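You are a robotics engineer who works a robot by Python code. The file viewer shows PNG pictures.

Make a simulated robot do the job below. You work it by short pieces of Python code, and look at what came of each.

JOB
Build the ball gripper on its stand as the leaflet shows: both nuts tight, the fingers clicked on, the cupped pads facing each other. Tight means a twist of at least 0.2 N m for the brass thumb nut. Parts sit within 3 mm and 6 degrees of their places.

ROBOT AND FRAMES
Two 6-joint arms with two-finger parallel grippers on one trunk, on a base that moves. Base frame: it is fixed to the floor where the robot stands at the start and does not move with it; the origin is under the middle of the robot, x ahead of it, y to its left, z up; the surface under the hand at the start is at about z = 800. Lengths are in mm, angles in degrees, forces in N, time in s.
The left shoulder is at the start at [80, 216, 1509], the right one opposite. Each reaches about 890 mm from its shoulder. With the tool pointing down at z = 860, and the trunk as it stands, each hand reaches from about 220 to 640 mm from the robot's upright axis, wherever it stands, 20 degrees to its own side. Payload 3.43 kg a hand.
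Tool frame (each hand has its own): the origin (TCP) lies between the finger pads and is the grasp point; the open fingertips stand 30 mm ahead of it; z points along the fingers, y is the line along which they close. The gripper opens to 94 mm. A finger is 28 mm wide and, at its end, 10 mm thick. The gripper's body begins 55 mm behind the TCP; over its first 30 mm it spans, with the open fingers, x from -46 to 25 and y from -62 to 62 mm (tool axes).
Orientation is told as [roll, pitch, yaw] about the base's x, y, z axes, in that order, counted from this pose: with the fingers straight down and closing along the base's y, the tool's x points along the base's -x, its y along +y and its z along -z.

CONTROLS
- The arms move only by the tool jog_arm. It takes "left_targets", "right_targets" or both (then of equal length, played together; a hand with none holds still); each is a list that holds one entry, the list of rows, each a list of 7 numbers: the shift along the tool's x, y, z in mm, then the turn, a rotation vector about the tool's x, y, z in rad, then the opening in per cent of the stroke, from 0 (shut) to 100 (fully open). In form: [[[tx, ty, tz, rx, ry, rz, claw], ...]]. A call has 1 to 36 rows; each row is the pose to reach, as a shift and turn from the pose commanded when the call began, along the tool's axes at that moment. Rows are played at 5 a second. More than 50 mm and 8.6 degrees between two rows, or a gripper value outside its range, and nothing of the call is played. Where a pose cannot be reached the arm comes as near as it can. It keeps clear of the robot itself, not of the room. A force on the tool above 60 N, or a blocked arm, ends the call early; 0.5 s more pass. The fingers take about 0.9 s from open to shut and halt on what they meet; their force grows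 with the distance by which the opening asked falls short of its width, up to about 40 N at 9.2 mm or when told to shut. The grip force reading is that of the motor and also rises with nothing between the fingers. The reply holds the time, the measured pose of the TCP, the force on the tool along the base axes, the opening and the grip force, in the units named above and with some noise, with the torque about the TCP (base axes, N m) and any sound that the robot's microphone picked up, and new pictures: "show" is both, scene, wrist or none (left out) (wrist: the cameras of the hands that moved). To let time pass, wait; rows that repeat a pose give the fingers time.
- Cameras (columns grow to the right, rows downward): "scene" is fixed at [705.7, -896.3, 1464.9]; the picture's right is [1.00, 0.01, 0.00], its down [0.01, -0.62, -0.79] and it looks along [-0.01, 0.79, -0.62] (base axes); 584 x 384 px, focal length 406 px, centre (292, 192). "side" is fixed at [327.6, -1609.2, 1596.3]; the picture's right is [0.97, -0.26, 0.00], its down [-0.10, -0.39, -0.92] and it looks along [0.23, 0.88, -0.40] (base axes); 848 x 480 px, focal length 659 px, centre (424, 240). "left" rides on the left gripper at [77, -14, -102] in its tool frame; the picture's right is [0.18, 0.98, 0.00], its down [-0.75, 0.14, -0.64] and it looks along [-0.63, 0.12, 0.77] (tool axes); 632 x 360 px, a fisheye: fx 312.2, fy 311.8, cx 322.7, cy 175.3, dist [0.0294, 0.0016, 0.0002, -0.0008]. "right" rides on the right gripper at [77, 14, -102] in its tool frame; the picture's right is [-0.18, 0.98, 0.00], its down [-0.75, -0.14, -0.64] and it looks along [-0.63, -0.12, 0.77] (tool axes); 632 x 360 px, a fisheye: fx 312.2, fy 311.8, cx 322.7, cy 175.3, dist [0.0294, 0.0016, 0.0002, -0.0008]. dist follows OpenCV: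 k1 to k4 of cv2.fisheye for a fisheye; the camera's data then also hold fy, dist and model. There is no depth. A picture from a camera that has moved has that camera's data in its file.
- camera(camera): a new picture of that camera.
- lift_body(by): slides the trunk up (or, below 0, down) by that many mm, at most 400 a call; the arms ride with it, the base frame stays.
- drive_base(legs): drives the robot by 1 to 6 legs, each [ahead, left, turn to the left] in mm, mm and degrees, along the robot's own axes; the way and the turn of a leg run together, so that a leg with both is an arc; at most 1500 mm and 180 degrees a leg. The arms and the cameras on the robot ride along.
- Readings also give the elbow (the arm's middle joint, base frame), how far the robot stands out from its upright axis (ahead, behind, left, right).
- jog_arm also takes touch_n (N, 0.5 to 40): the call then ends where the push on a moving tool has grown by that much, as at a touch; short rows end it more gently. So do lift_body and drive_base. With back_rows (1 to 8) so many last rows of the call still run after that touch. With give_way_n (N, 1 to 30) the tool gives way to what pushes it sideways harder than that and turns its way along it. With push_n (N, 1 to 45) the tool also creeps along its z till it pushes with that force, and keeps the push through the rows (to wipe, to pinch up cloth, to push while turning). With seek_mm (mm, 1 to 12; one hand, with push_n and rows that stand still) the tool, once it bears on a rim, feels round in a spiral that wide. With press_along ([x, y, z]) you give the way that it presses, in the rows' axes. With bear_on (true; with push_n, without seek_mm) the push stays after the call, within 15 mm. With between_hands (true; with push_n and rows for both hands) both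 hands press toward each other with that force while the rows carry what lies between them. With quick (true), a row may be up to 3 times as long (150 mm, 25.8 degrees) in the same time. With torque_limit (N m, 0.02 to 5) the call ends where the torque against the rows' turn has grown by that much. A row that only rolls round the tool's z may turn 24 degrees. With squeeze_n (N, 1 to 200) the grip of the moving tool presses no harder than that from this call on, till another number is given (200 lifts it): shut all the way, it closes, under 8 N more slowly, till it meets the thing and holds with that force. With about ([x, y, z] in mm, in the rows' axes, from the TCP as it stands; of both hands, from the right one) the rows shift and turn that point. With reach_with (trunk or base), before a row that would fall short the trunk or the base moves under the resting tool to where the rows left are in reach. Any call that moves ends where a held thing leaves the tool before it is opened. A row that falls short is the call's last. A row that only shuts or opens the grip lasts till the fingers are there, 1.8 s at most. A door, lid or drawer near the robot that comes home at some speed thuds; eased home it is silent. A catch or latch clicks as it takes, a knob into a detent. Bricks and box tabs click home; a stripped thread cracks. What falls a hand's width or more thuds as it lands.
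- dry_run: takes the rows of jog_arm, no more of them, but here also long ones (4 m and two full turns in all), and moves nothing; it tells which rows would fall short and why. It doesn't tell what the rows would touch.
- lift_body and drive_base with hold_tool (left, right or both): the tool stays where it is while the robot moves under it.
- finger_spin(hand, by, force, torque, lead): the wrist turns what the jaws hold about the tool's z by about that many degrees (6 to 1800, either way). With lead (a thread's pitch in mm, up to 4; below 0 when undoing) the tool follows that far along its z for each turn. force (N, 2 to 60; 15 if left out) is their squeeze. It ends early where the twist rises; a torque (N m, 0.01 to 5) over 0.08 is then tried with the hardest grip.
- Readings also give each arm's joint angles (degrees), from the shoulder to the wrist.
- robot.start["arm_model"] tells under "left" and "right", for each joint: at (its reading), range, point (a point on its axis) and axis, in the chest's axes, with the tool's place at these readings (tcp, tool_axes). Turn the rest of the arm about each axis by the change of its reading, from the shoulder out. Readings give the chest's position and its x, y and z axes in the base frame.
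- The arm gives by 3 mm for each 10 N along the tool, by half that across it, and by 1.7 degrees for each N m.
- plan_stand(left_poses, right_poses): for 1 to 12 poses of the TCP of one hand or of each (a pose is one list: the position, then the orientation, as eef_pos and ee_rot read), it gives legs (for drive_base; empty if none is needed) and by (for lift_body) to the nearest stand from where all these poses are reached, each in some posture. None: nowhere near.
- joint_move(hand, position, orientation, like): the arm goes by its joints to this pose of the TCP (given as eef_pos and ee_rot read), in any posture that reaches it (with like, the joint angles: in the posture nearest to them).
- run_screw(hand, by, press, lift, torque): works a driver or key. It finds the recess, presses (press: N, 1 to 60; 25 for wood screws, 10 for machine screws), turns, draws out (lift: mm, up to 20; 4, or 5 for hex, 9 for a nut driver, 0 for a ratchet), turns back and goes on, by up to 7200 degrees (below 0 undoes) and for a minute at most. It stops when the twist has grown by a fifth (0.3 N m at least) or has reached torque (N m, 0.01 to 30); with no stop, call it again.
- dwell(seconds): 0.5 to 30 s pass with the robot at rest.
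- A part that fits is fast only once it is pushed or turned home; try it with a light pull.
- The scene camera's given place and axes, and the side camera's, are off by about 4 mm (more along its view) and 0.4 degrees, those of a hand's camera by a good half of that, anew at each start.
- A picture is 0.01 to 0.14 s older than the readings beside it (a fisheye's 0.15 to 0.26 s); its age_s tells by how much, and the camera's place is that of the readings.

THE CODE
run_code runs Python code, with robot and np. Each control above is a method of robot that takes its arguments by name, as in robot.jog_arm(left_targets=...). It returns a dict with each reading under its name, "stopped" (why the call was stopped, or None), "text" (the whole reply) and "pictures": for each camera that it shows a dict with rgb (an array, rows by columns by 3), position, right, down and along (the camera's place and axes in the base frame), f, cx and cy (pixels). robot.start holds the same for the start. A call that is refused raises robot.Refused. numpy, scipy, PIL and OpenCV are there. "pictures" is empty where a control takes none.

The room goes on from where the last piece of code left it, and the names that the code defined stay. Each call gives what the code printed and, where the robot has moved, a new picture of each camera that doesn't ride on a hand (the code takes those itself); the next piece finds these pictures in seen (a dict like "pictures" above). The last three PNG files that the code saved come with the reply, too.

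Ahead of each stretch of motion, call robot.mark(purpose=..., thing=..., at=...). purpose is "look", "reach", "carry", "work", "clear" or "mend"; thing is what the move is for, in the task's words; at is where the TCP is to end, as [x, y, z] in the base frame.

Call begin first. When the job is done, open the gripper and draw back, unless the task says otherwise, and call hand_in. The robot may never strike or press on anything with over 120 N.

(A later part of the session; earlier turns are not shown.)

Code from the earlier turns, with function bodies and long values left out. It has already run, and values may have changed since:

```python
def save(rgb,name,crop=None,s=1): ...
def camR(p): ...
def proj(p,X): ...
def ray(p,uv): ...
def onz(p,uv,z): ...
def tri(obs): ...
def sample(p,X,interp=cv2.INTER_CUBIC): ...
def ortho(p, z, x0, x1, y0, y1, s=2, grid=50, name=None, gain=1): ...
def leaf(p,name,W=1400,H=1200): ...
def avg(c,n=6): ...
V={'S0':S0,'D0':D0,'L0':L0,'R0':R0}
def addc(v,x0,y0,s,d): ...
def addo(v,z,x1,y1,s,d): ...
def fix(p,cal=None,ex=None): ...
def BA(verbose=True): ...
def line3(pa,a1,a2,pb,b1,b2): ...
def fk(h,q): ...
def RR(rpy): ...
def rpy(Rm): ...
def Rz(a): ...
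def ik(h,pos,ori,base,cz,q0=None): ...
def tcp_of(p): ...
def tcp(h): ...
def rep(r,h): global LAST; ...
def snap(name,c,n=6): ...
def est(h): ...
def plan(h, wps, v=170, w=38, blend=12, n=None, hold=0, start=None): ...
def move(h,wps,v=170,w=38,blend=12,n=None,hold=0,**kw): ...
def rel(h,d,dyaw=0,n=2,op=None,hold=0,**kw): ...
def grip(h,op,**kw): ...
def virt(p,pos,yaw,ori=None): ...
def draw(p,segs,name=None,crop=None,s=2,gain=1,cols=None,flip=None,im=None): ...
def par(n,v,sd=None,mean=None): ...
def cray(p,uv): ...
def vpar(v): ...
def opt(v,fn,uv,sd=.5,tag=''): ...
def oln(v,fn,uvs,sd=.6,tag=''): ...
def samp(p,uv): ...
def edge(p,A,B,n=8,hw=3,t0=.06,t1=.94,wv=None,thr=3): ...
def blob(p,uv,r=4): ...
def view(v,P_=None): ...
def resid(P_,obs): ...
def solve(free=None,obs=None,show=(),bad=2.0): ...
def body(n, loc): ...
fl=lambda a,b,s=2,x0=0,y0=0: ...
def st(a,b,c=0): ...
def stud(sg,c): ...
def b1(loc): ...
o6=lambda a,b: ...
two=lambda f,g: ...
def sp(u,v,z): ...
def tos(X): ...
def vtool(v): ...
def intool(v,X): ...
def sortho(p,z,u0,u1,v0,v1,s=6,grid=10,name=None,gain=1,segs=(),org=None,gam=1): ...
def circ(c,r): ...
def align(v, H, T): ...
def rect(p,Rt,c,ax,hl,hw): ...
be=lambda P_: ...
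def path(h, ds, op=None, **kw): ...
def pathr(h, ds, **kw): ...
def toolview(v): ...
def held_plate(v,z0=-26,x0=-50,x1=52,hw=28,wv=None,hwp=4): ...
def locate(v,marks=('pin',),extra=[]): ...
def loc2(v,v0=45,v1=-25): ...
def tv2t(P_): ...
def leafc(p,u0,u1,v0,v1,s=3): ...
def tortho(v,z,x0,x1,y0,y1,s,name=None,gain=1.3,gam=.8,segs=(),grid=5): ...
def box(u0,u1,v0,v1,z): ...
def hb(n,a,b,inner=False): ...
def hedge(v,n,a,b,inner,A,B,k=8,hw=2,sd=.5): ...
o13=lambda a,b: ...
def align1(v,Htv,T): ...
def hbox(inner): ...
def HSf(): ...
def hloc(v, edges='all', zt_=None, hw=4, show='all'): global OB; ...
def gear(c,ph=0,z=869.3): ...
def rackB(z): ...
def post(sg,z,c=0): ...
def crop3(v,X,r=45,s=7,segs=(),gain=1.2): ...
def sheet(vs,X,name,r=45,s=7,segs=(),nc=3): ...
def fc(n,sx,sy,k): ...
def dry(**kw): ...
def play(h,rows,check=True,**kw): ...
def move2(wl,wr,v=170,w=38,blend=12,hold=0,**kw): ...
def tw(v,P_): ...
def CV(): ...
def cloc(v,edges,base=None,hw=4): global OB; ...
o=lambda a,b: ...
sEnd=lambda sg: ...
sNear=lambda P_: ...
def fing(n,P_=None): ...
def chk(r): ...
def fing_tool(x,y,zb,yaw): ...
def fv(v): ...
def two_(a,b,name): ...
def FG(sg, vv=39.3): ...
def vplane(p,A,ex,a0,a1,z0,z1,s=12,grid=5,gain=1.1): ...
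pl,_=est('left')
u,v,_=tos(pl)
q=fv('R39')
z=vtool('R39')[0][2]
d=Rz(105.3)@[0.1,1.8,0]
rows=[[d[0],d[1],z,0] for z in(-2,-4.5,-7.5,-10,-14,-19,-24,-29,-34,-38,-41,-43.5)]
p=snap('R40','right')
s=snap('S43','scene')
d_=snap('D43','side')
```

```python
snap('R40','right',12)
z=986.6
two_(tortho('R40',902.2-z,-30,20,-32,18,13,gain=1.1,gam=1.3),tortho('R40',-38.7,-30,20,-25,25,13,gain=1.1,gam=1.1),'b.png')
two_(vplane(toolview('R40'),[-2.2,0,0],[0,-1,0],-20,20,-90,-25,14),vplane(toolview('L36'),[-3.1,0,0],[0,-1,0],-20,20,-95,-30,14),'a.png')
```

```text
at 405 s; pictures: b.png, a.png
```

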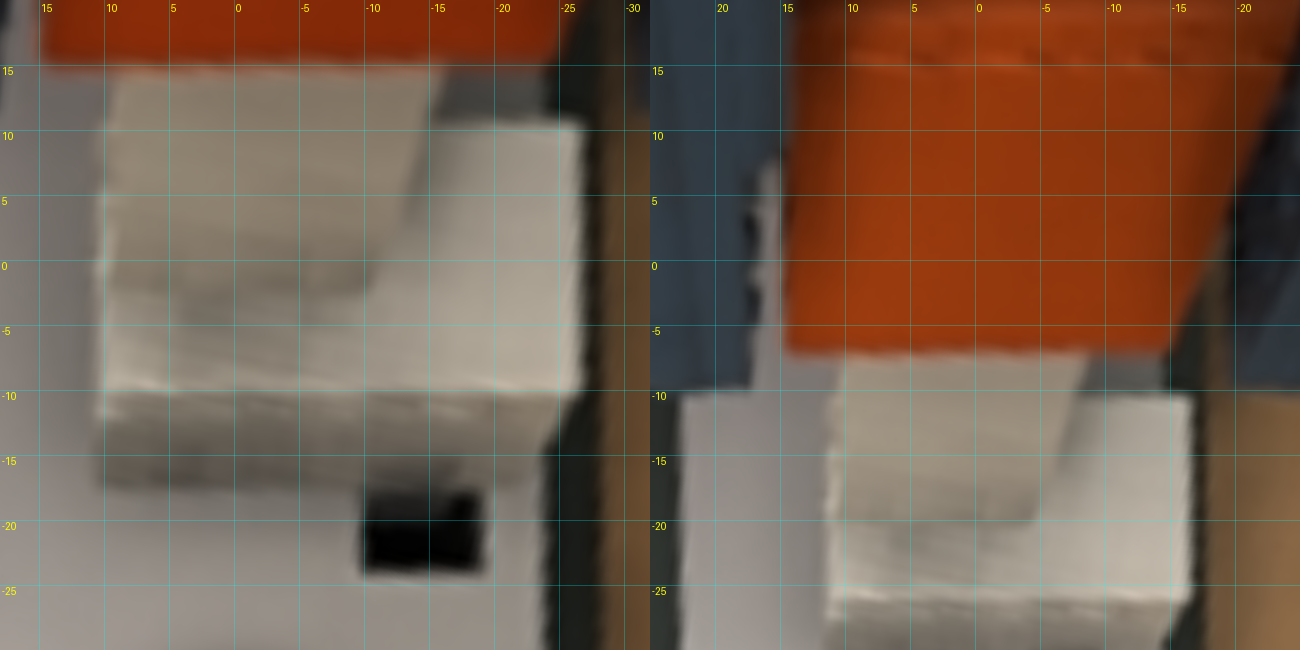

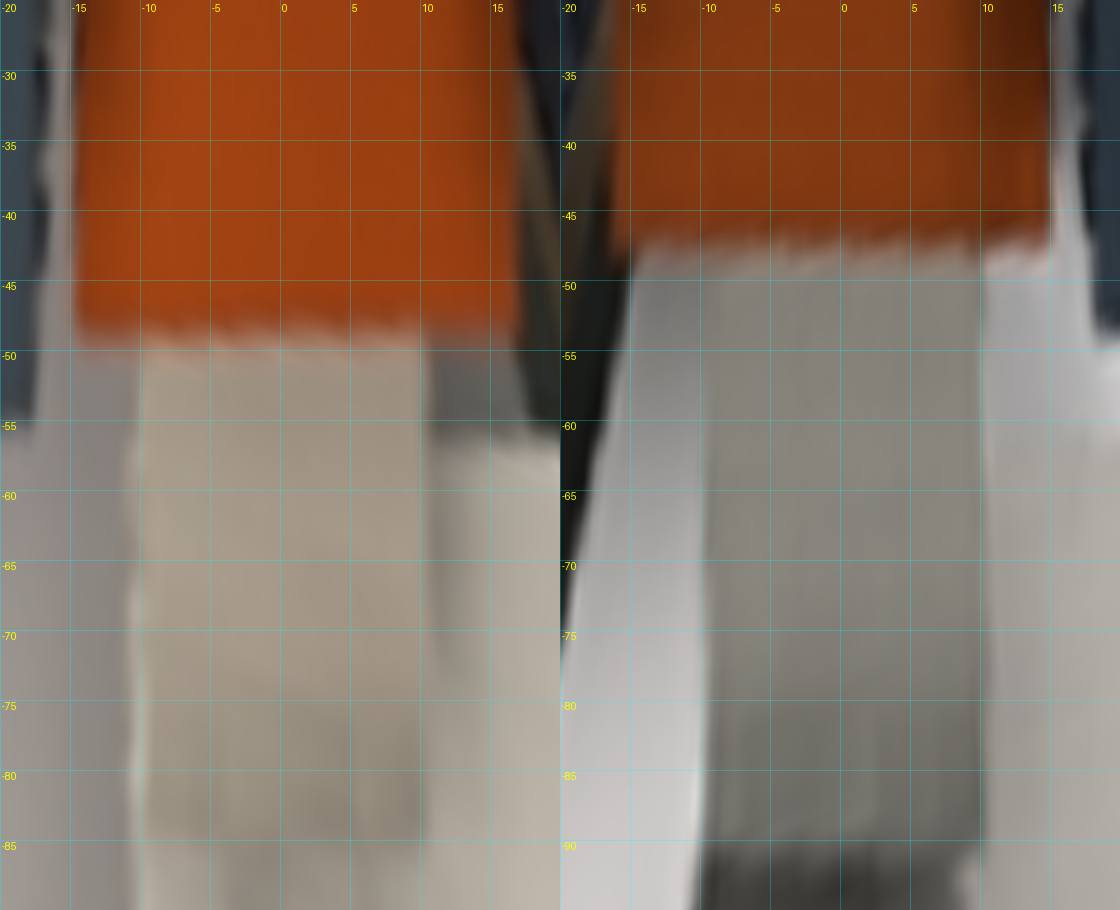

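```python
d=Rz(105.3)@[0.1,-0.5,0]
rows=[[d[0],d[1],z,0] for z in(0.5,-1,-3,-7,-12,-17,-22,-27,-31,-34,-36.5)]
r=path('right',rows,touch_n=6,check=False)
p=snap('R41','right',12); s=snap('S43','scene'); d_=snap('D43','side'); z=est('right')[0][2]
two_(tortho('R41',902.2-z,-30,20,-32,18,13,gain=1.1,gam=1.3),tortho('R41',-38.7,-30,20,-25,25,13,gain=1.1,gam=1.1),'b.png')
two_(draw(s,[],None,(225,100,325,220),6,1.2),draw(d_,[],None,(345,170,445,290),6,1.2),'c.png')
```

```text
t=407.7 stop=stopped in row 11 (right hand): the force on the tool changed by as much as was asked; the commanded pose now lies on the row's line, as far along as the tool got tcp=[634.3  -93.23 954.45] rpy=[  0.06  -0.19 105.29] read=[636.8, -95.0, 953.6] [-0.1, -0.3, 105.3] F=[0.8, 0.1, 1.6] T=[0.01, -0.02, -0.02] w=33.2 g=40.0 q=[-30.8, -12.7, 0.0, 112.8, 0.2, -100.0, -58.5] chest=[311.6, -110.3, 1501.1]
    right joints allow a turn about the tool's z of : [230.0, -110.0]
    stops so far : 1, the hardest at 76 N
    stopped in row 11 (right hand) : the force on the tool changed by as much as was asked; the commanded pose now lies on the row's line, as far along as the tool got
at 408 s; pictures: scene, side, b.png, c.png
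```

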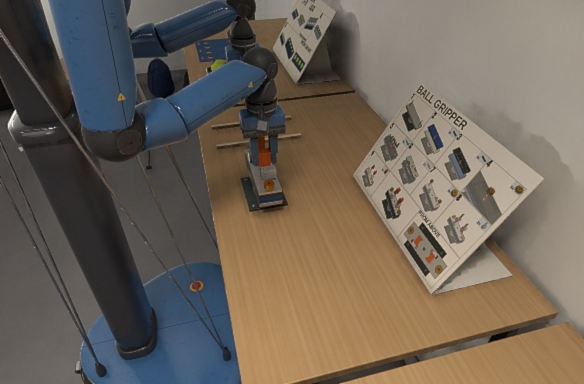

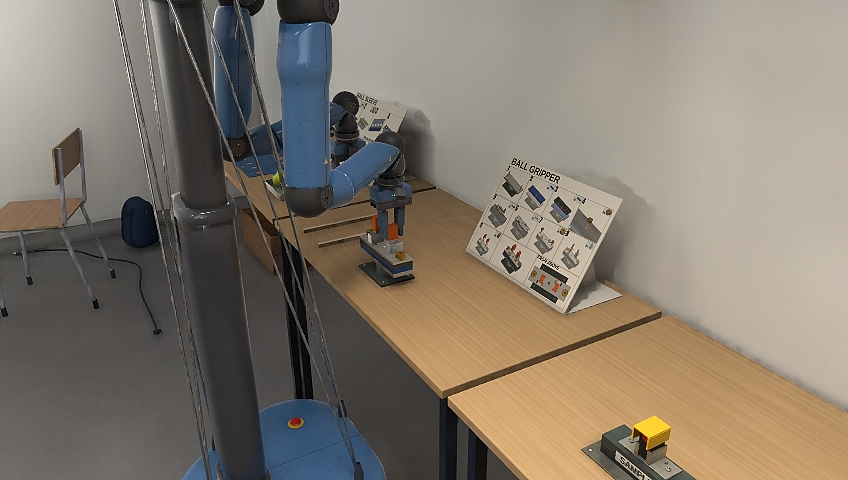

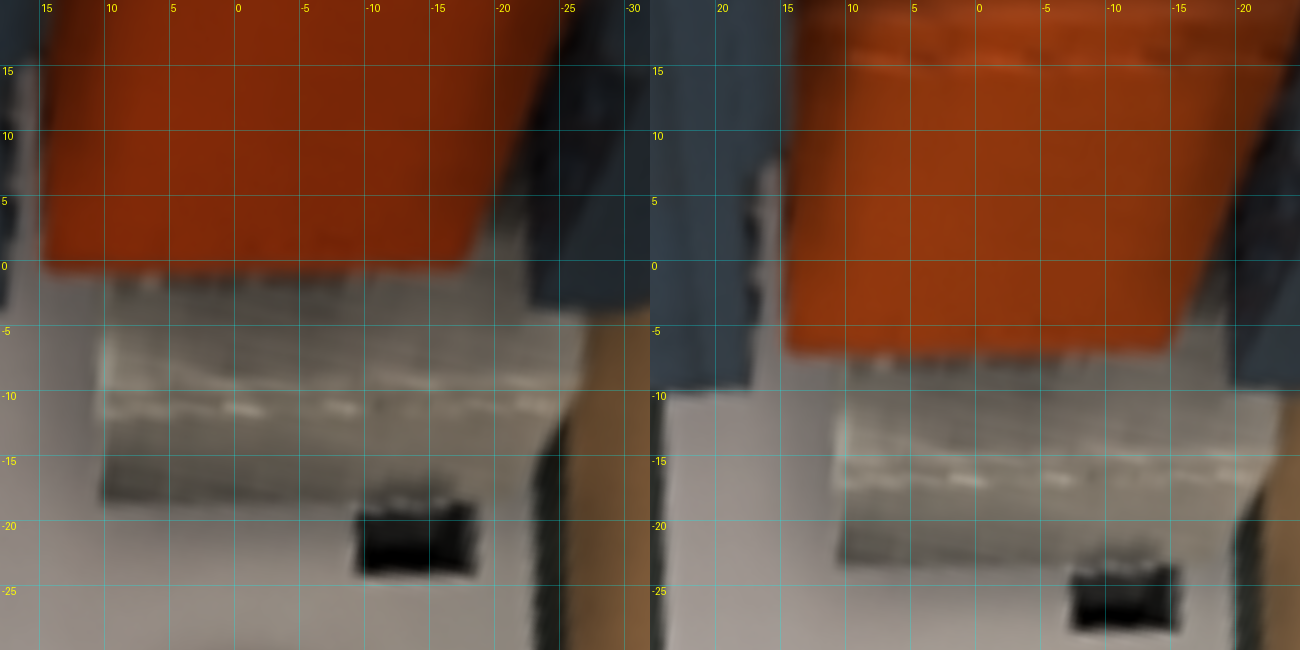

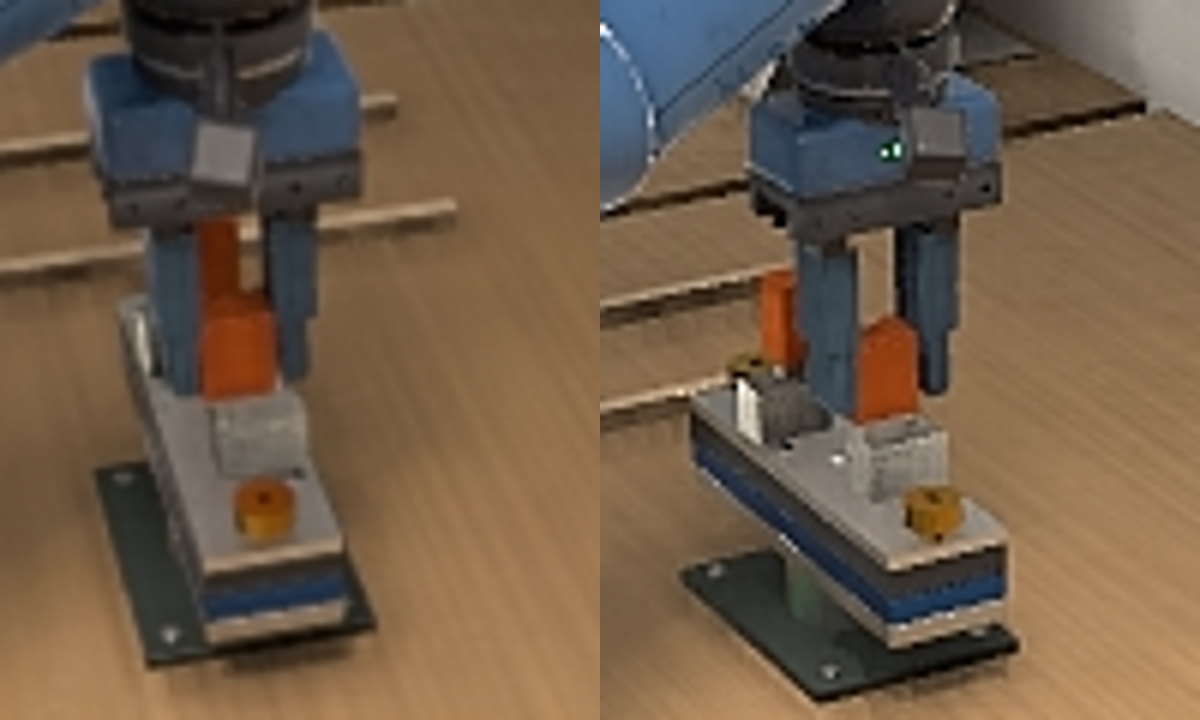

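```python
robot.mark(purpose='clear',thing='right cupped pad',at=[750.,-240.,1005.])
r=path('right',[[0,0,0,0,48]])
snap('R42','right',10)
pr,_=est('right'); u,v,_=tos(pr)
r=move('right',[[*sp(u,v-45,990),105.3,48],[750,-240,1005,105.3,60]],v=140,blend=10)
s=snap('S44','scene',16); d_=snap('D44','side',16)
def PD(sg,vv=39.3):
    o=[(14.5,7.2),(-14.5,7.2),(-14.5,-14),(-2,-7.2),(2,-7.2),(14.5,-14),(14.5,7.2)]
    return [[sp(a,sg*(vv+b),z) for a,b in o] for z in(914.6,952.3)]
two_(draw(s,[],None,(230,125,305,220),8,1.2),draw(d_,[],None,(350,198,425,293),8,1.2),'a.png')
two_(draw(s,PD(1)+PD(-1),None,(230,125,305,220),8,1.2,cols=(0,255,255)),draw(d_,PD(1)+PD(-1),None,(350,198,425,293),8,1.2,cols=(0,255,255)),'b.png')
draw(V['R42'],[],'c.png',(170,110,470,360),3.5,1.1)
```

```text
t=408.4 stop=None tcp=[634.09 -93.33 954.24] rpy=[  0.06  -0.19 105.3 ] read=[636.7, -95.1, 953.3] [-0.1, -0.3, 105.3] F=[0.2, 0.6, 0.3] T=[0.03, -0.02, 0.0] w=48.1 g=0.1 q=[-30.8, -12.7, 0.0, 112.8, 0.2, -100.0, -58.5] chest=[311.4, -110.3, 1501.2]
    left_mean force : [0.03, -0.11, 0.1]
    right_mean force : [0.28, 0.26, 0.74]
    right joints allow a turn about the tool's z of : [230.0, -110.0]
    stops so far : 1, the hardest at 76 N
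t=410.9 stop=None tcp=[ 749.06 -239.34 1006.35] rpy=[  0.14   0.09 105.17] read=[751.2, -240.2, 1006.4] [0.3, 0.1, 105.3] F=[0.1, -0.1, -0.2] T=[0.03, -0.04, 0.01] w=59.9 g=0.1 q=[5.5, -6.1, 0.0, 116.1, 0.0, -110.2, -94.8] chest=[311.3, -110.2, 1501.2]
    right joints allow a turn about the tool's z of : [260.0, -70.0]
    stops so far : 1, the hardest at 76 N
at 411 s; pictures: scene, side, a.png, b.png, c.png
```

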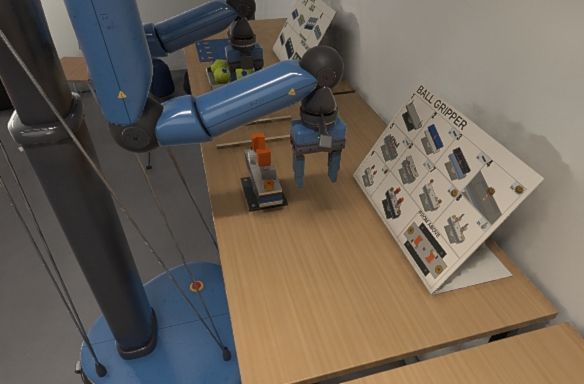

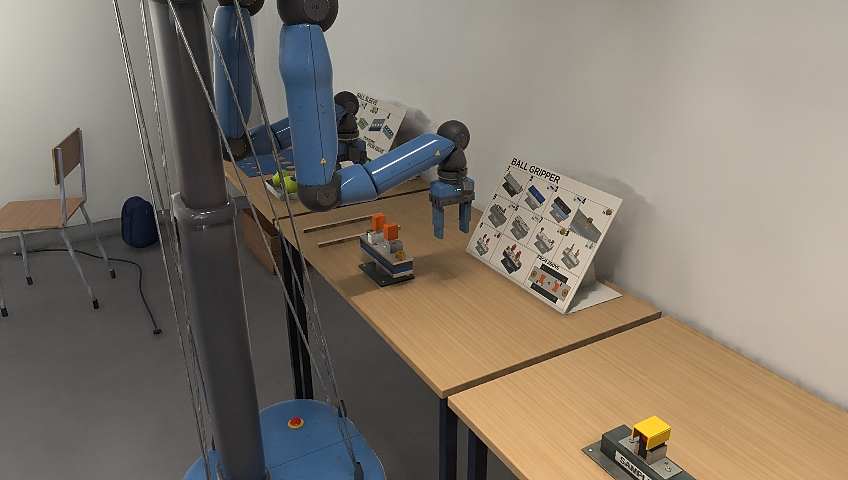

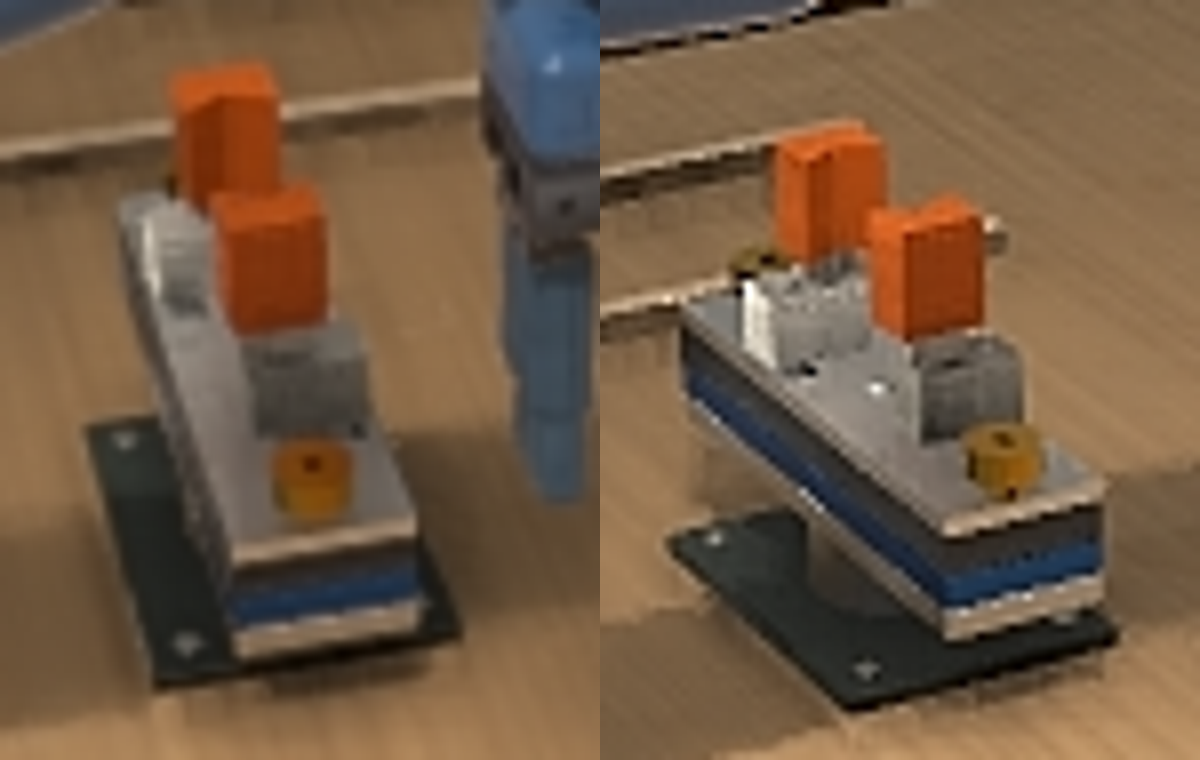

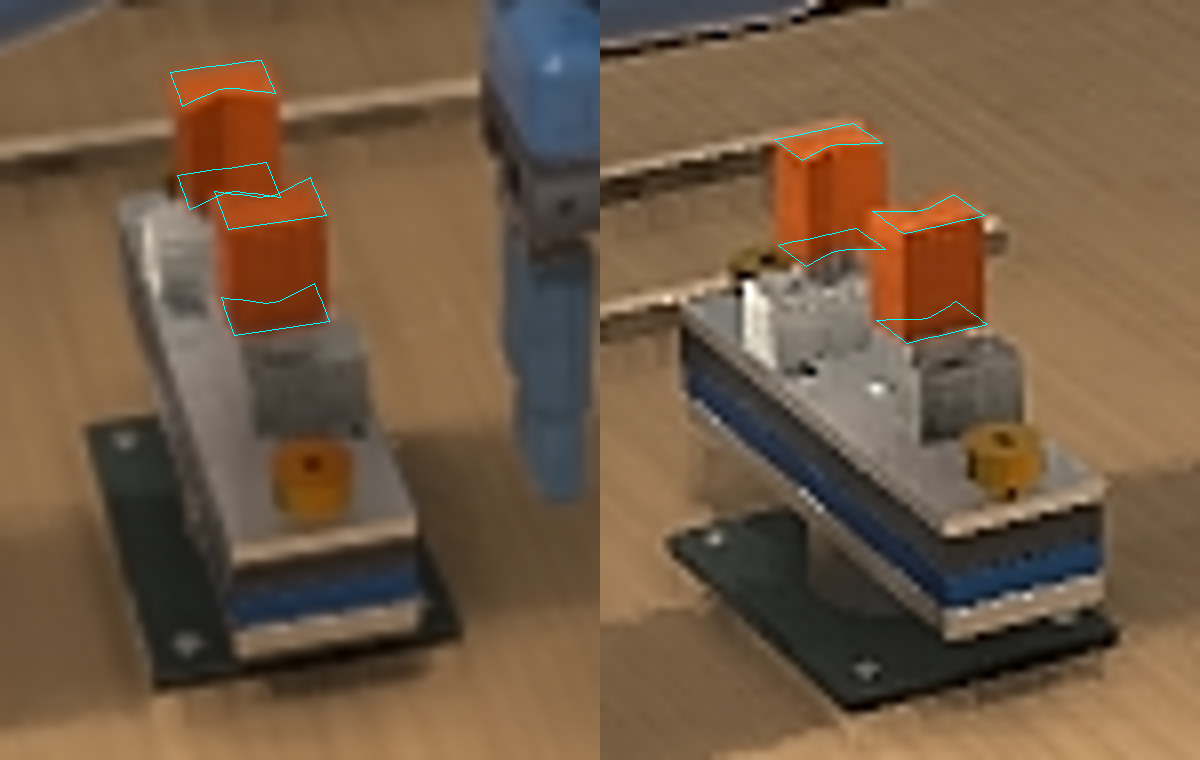

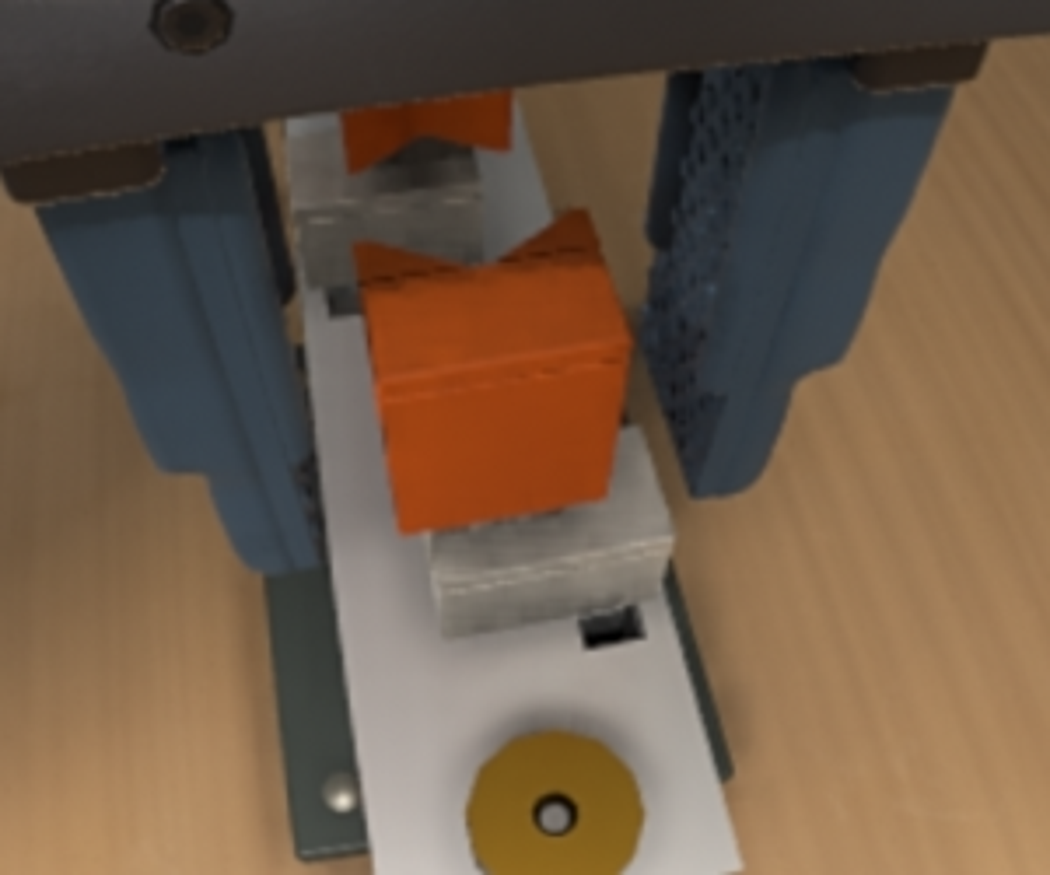

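```python
two_(draw(V['S0'],[],None,(170,0,570,330),1.7,1.1),draw(V['S44'],[],None,(170,0,570,330),1.7,1.1),'a.png')
two_(draw(V['D0'],[],None,(220,80,720,480),1.4,1.1),draw(V['D44'],[],None,(220,80,720,480),1.4,1.1),'b.png')
```

```text
at 411 s; pictures: a.png, b.png
```

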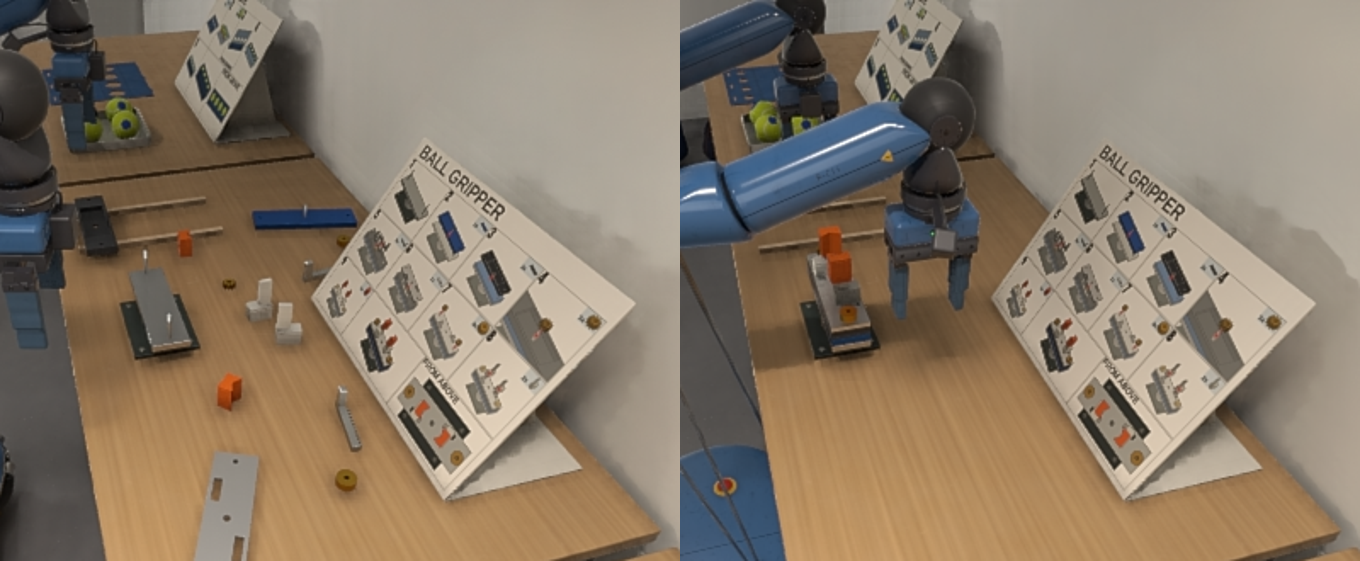

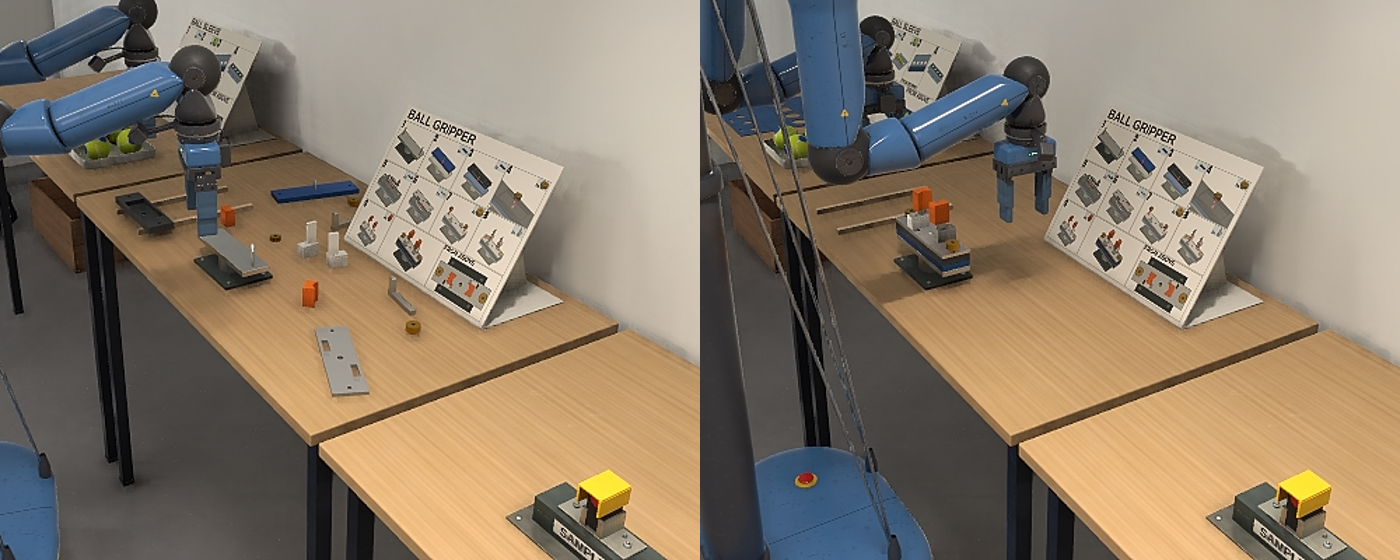

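Request:
hand_in()

```text
Handed in.
```

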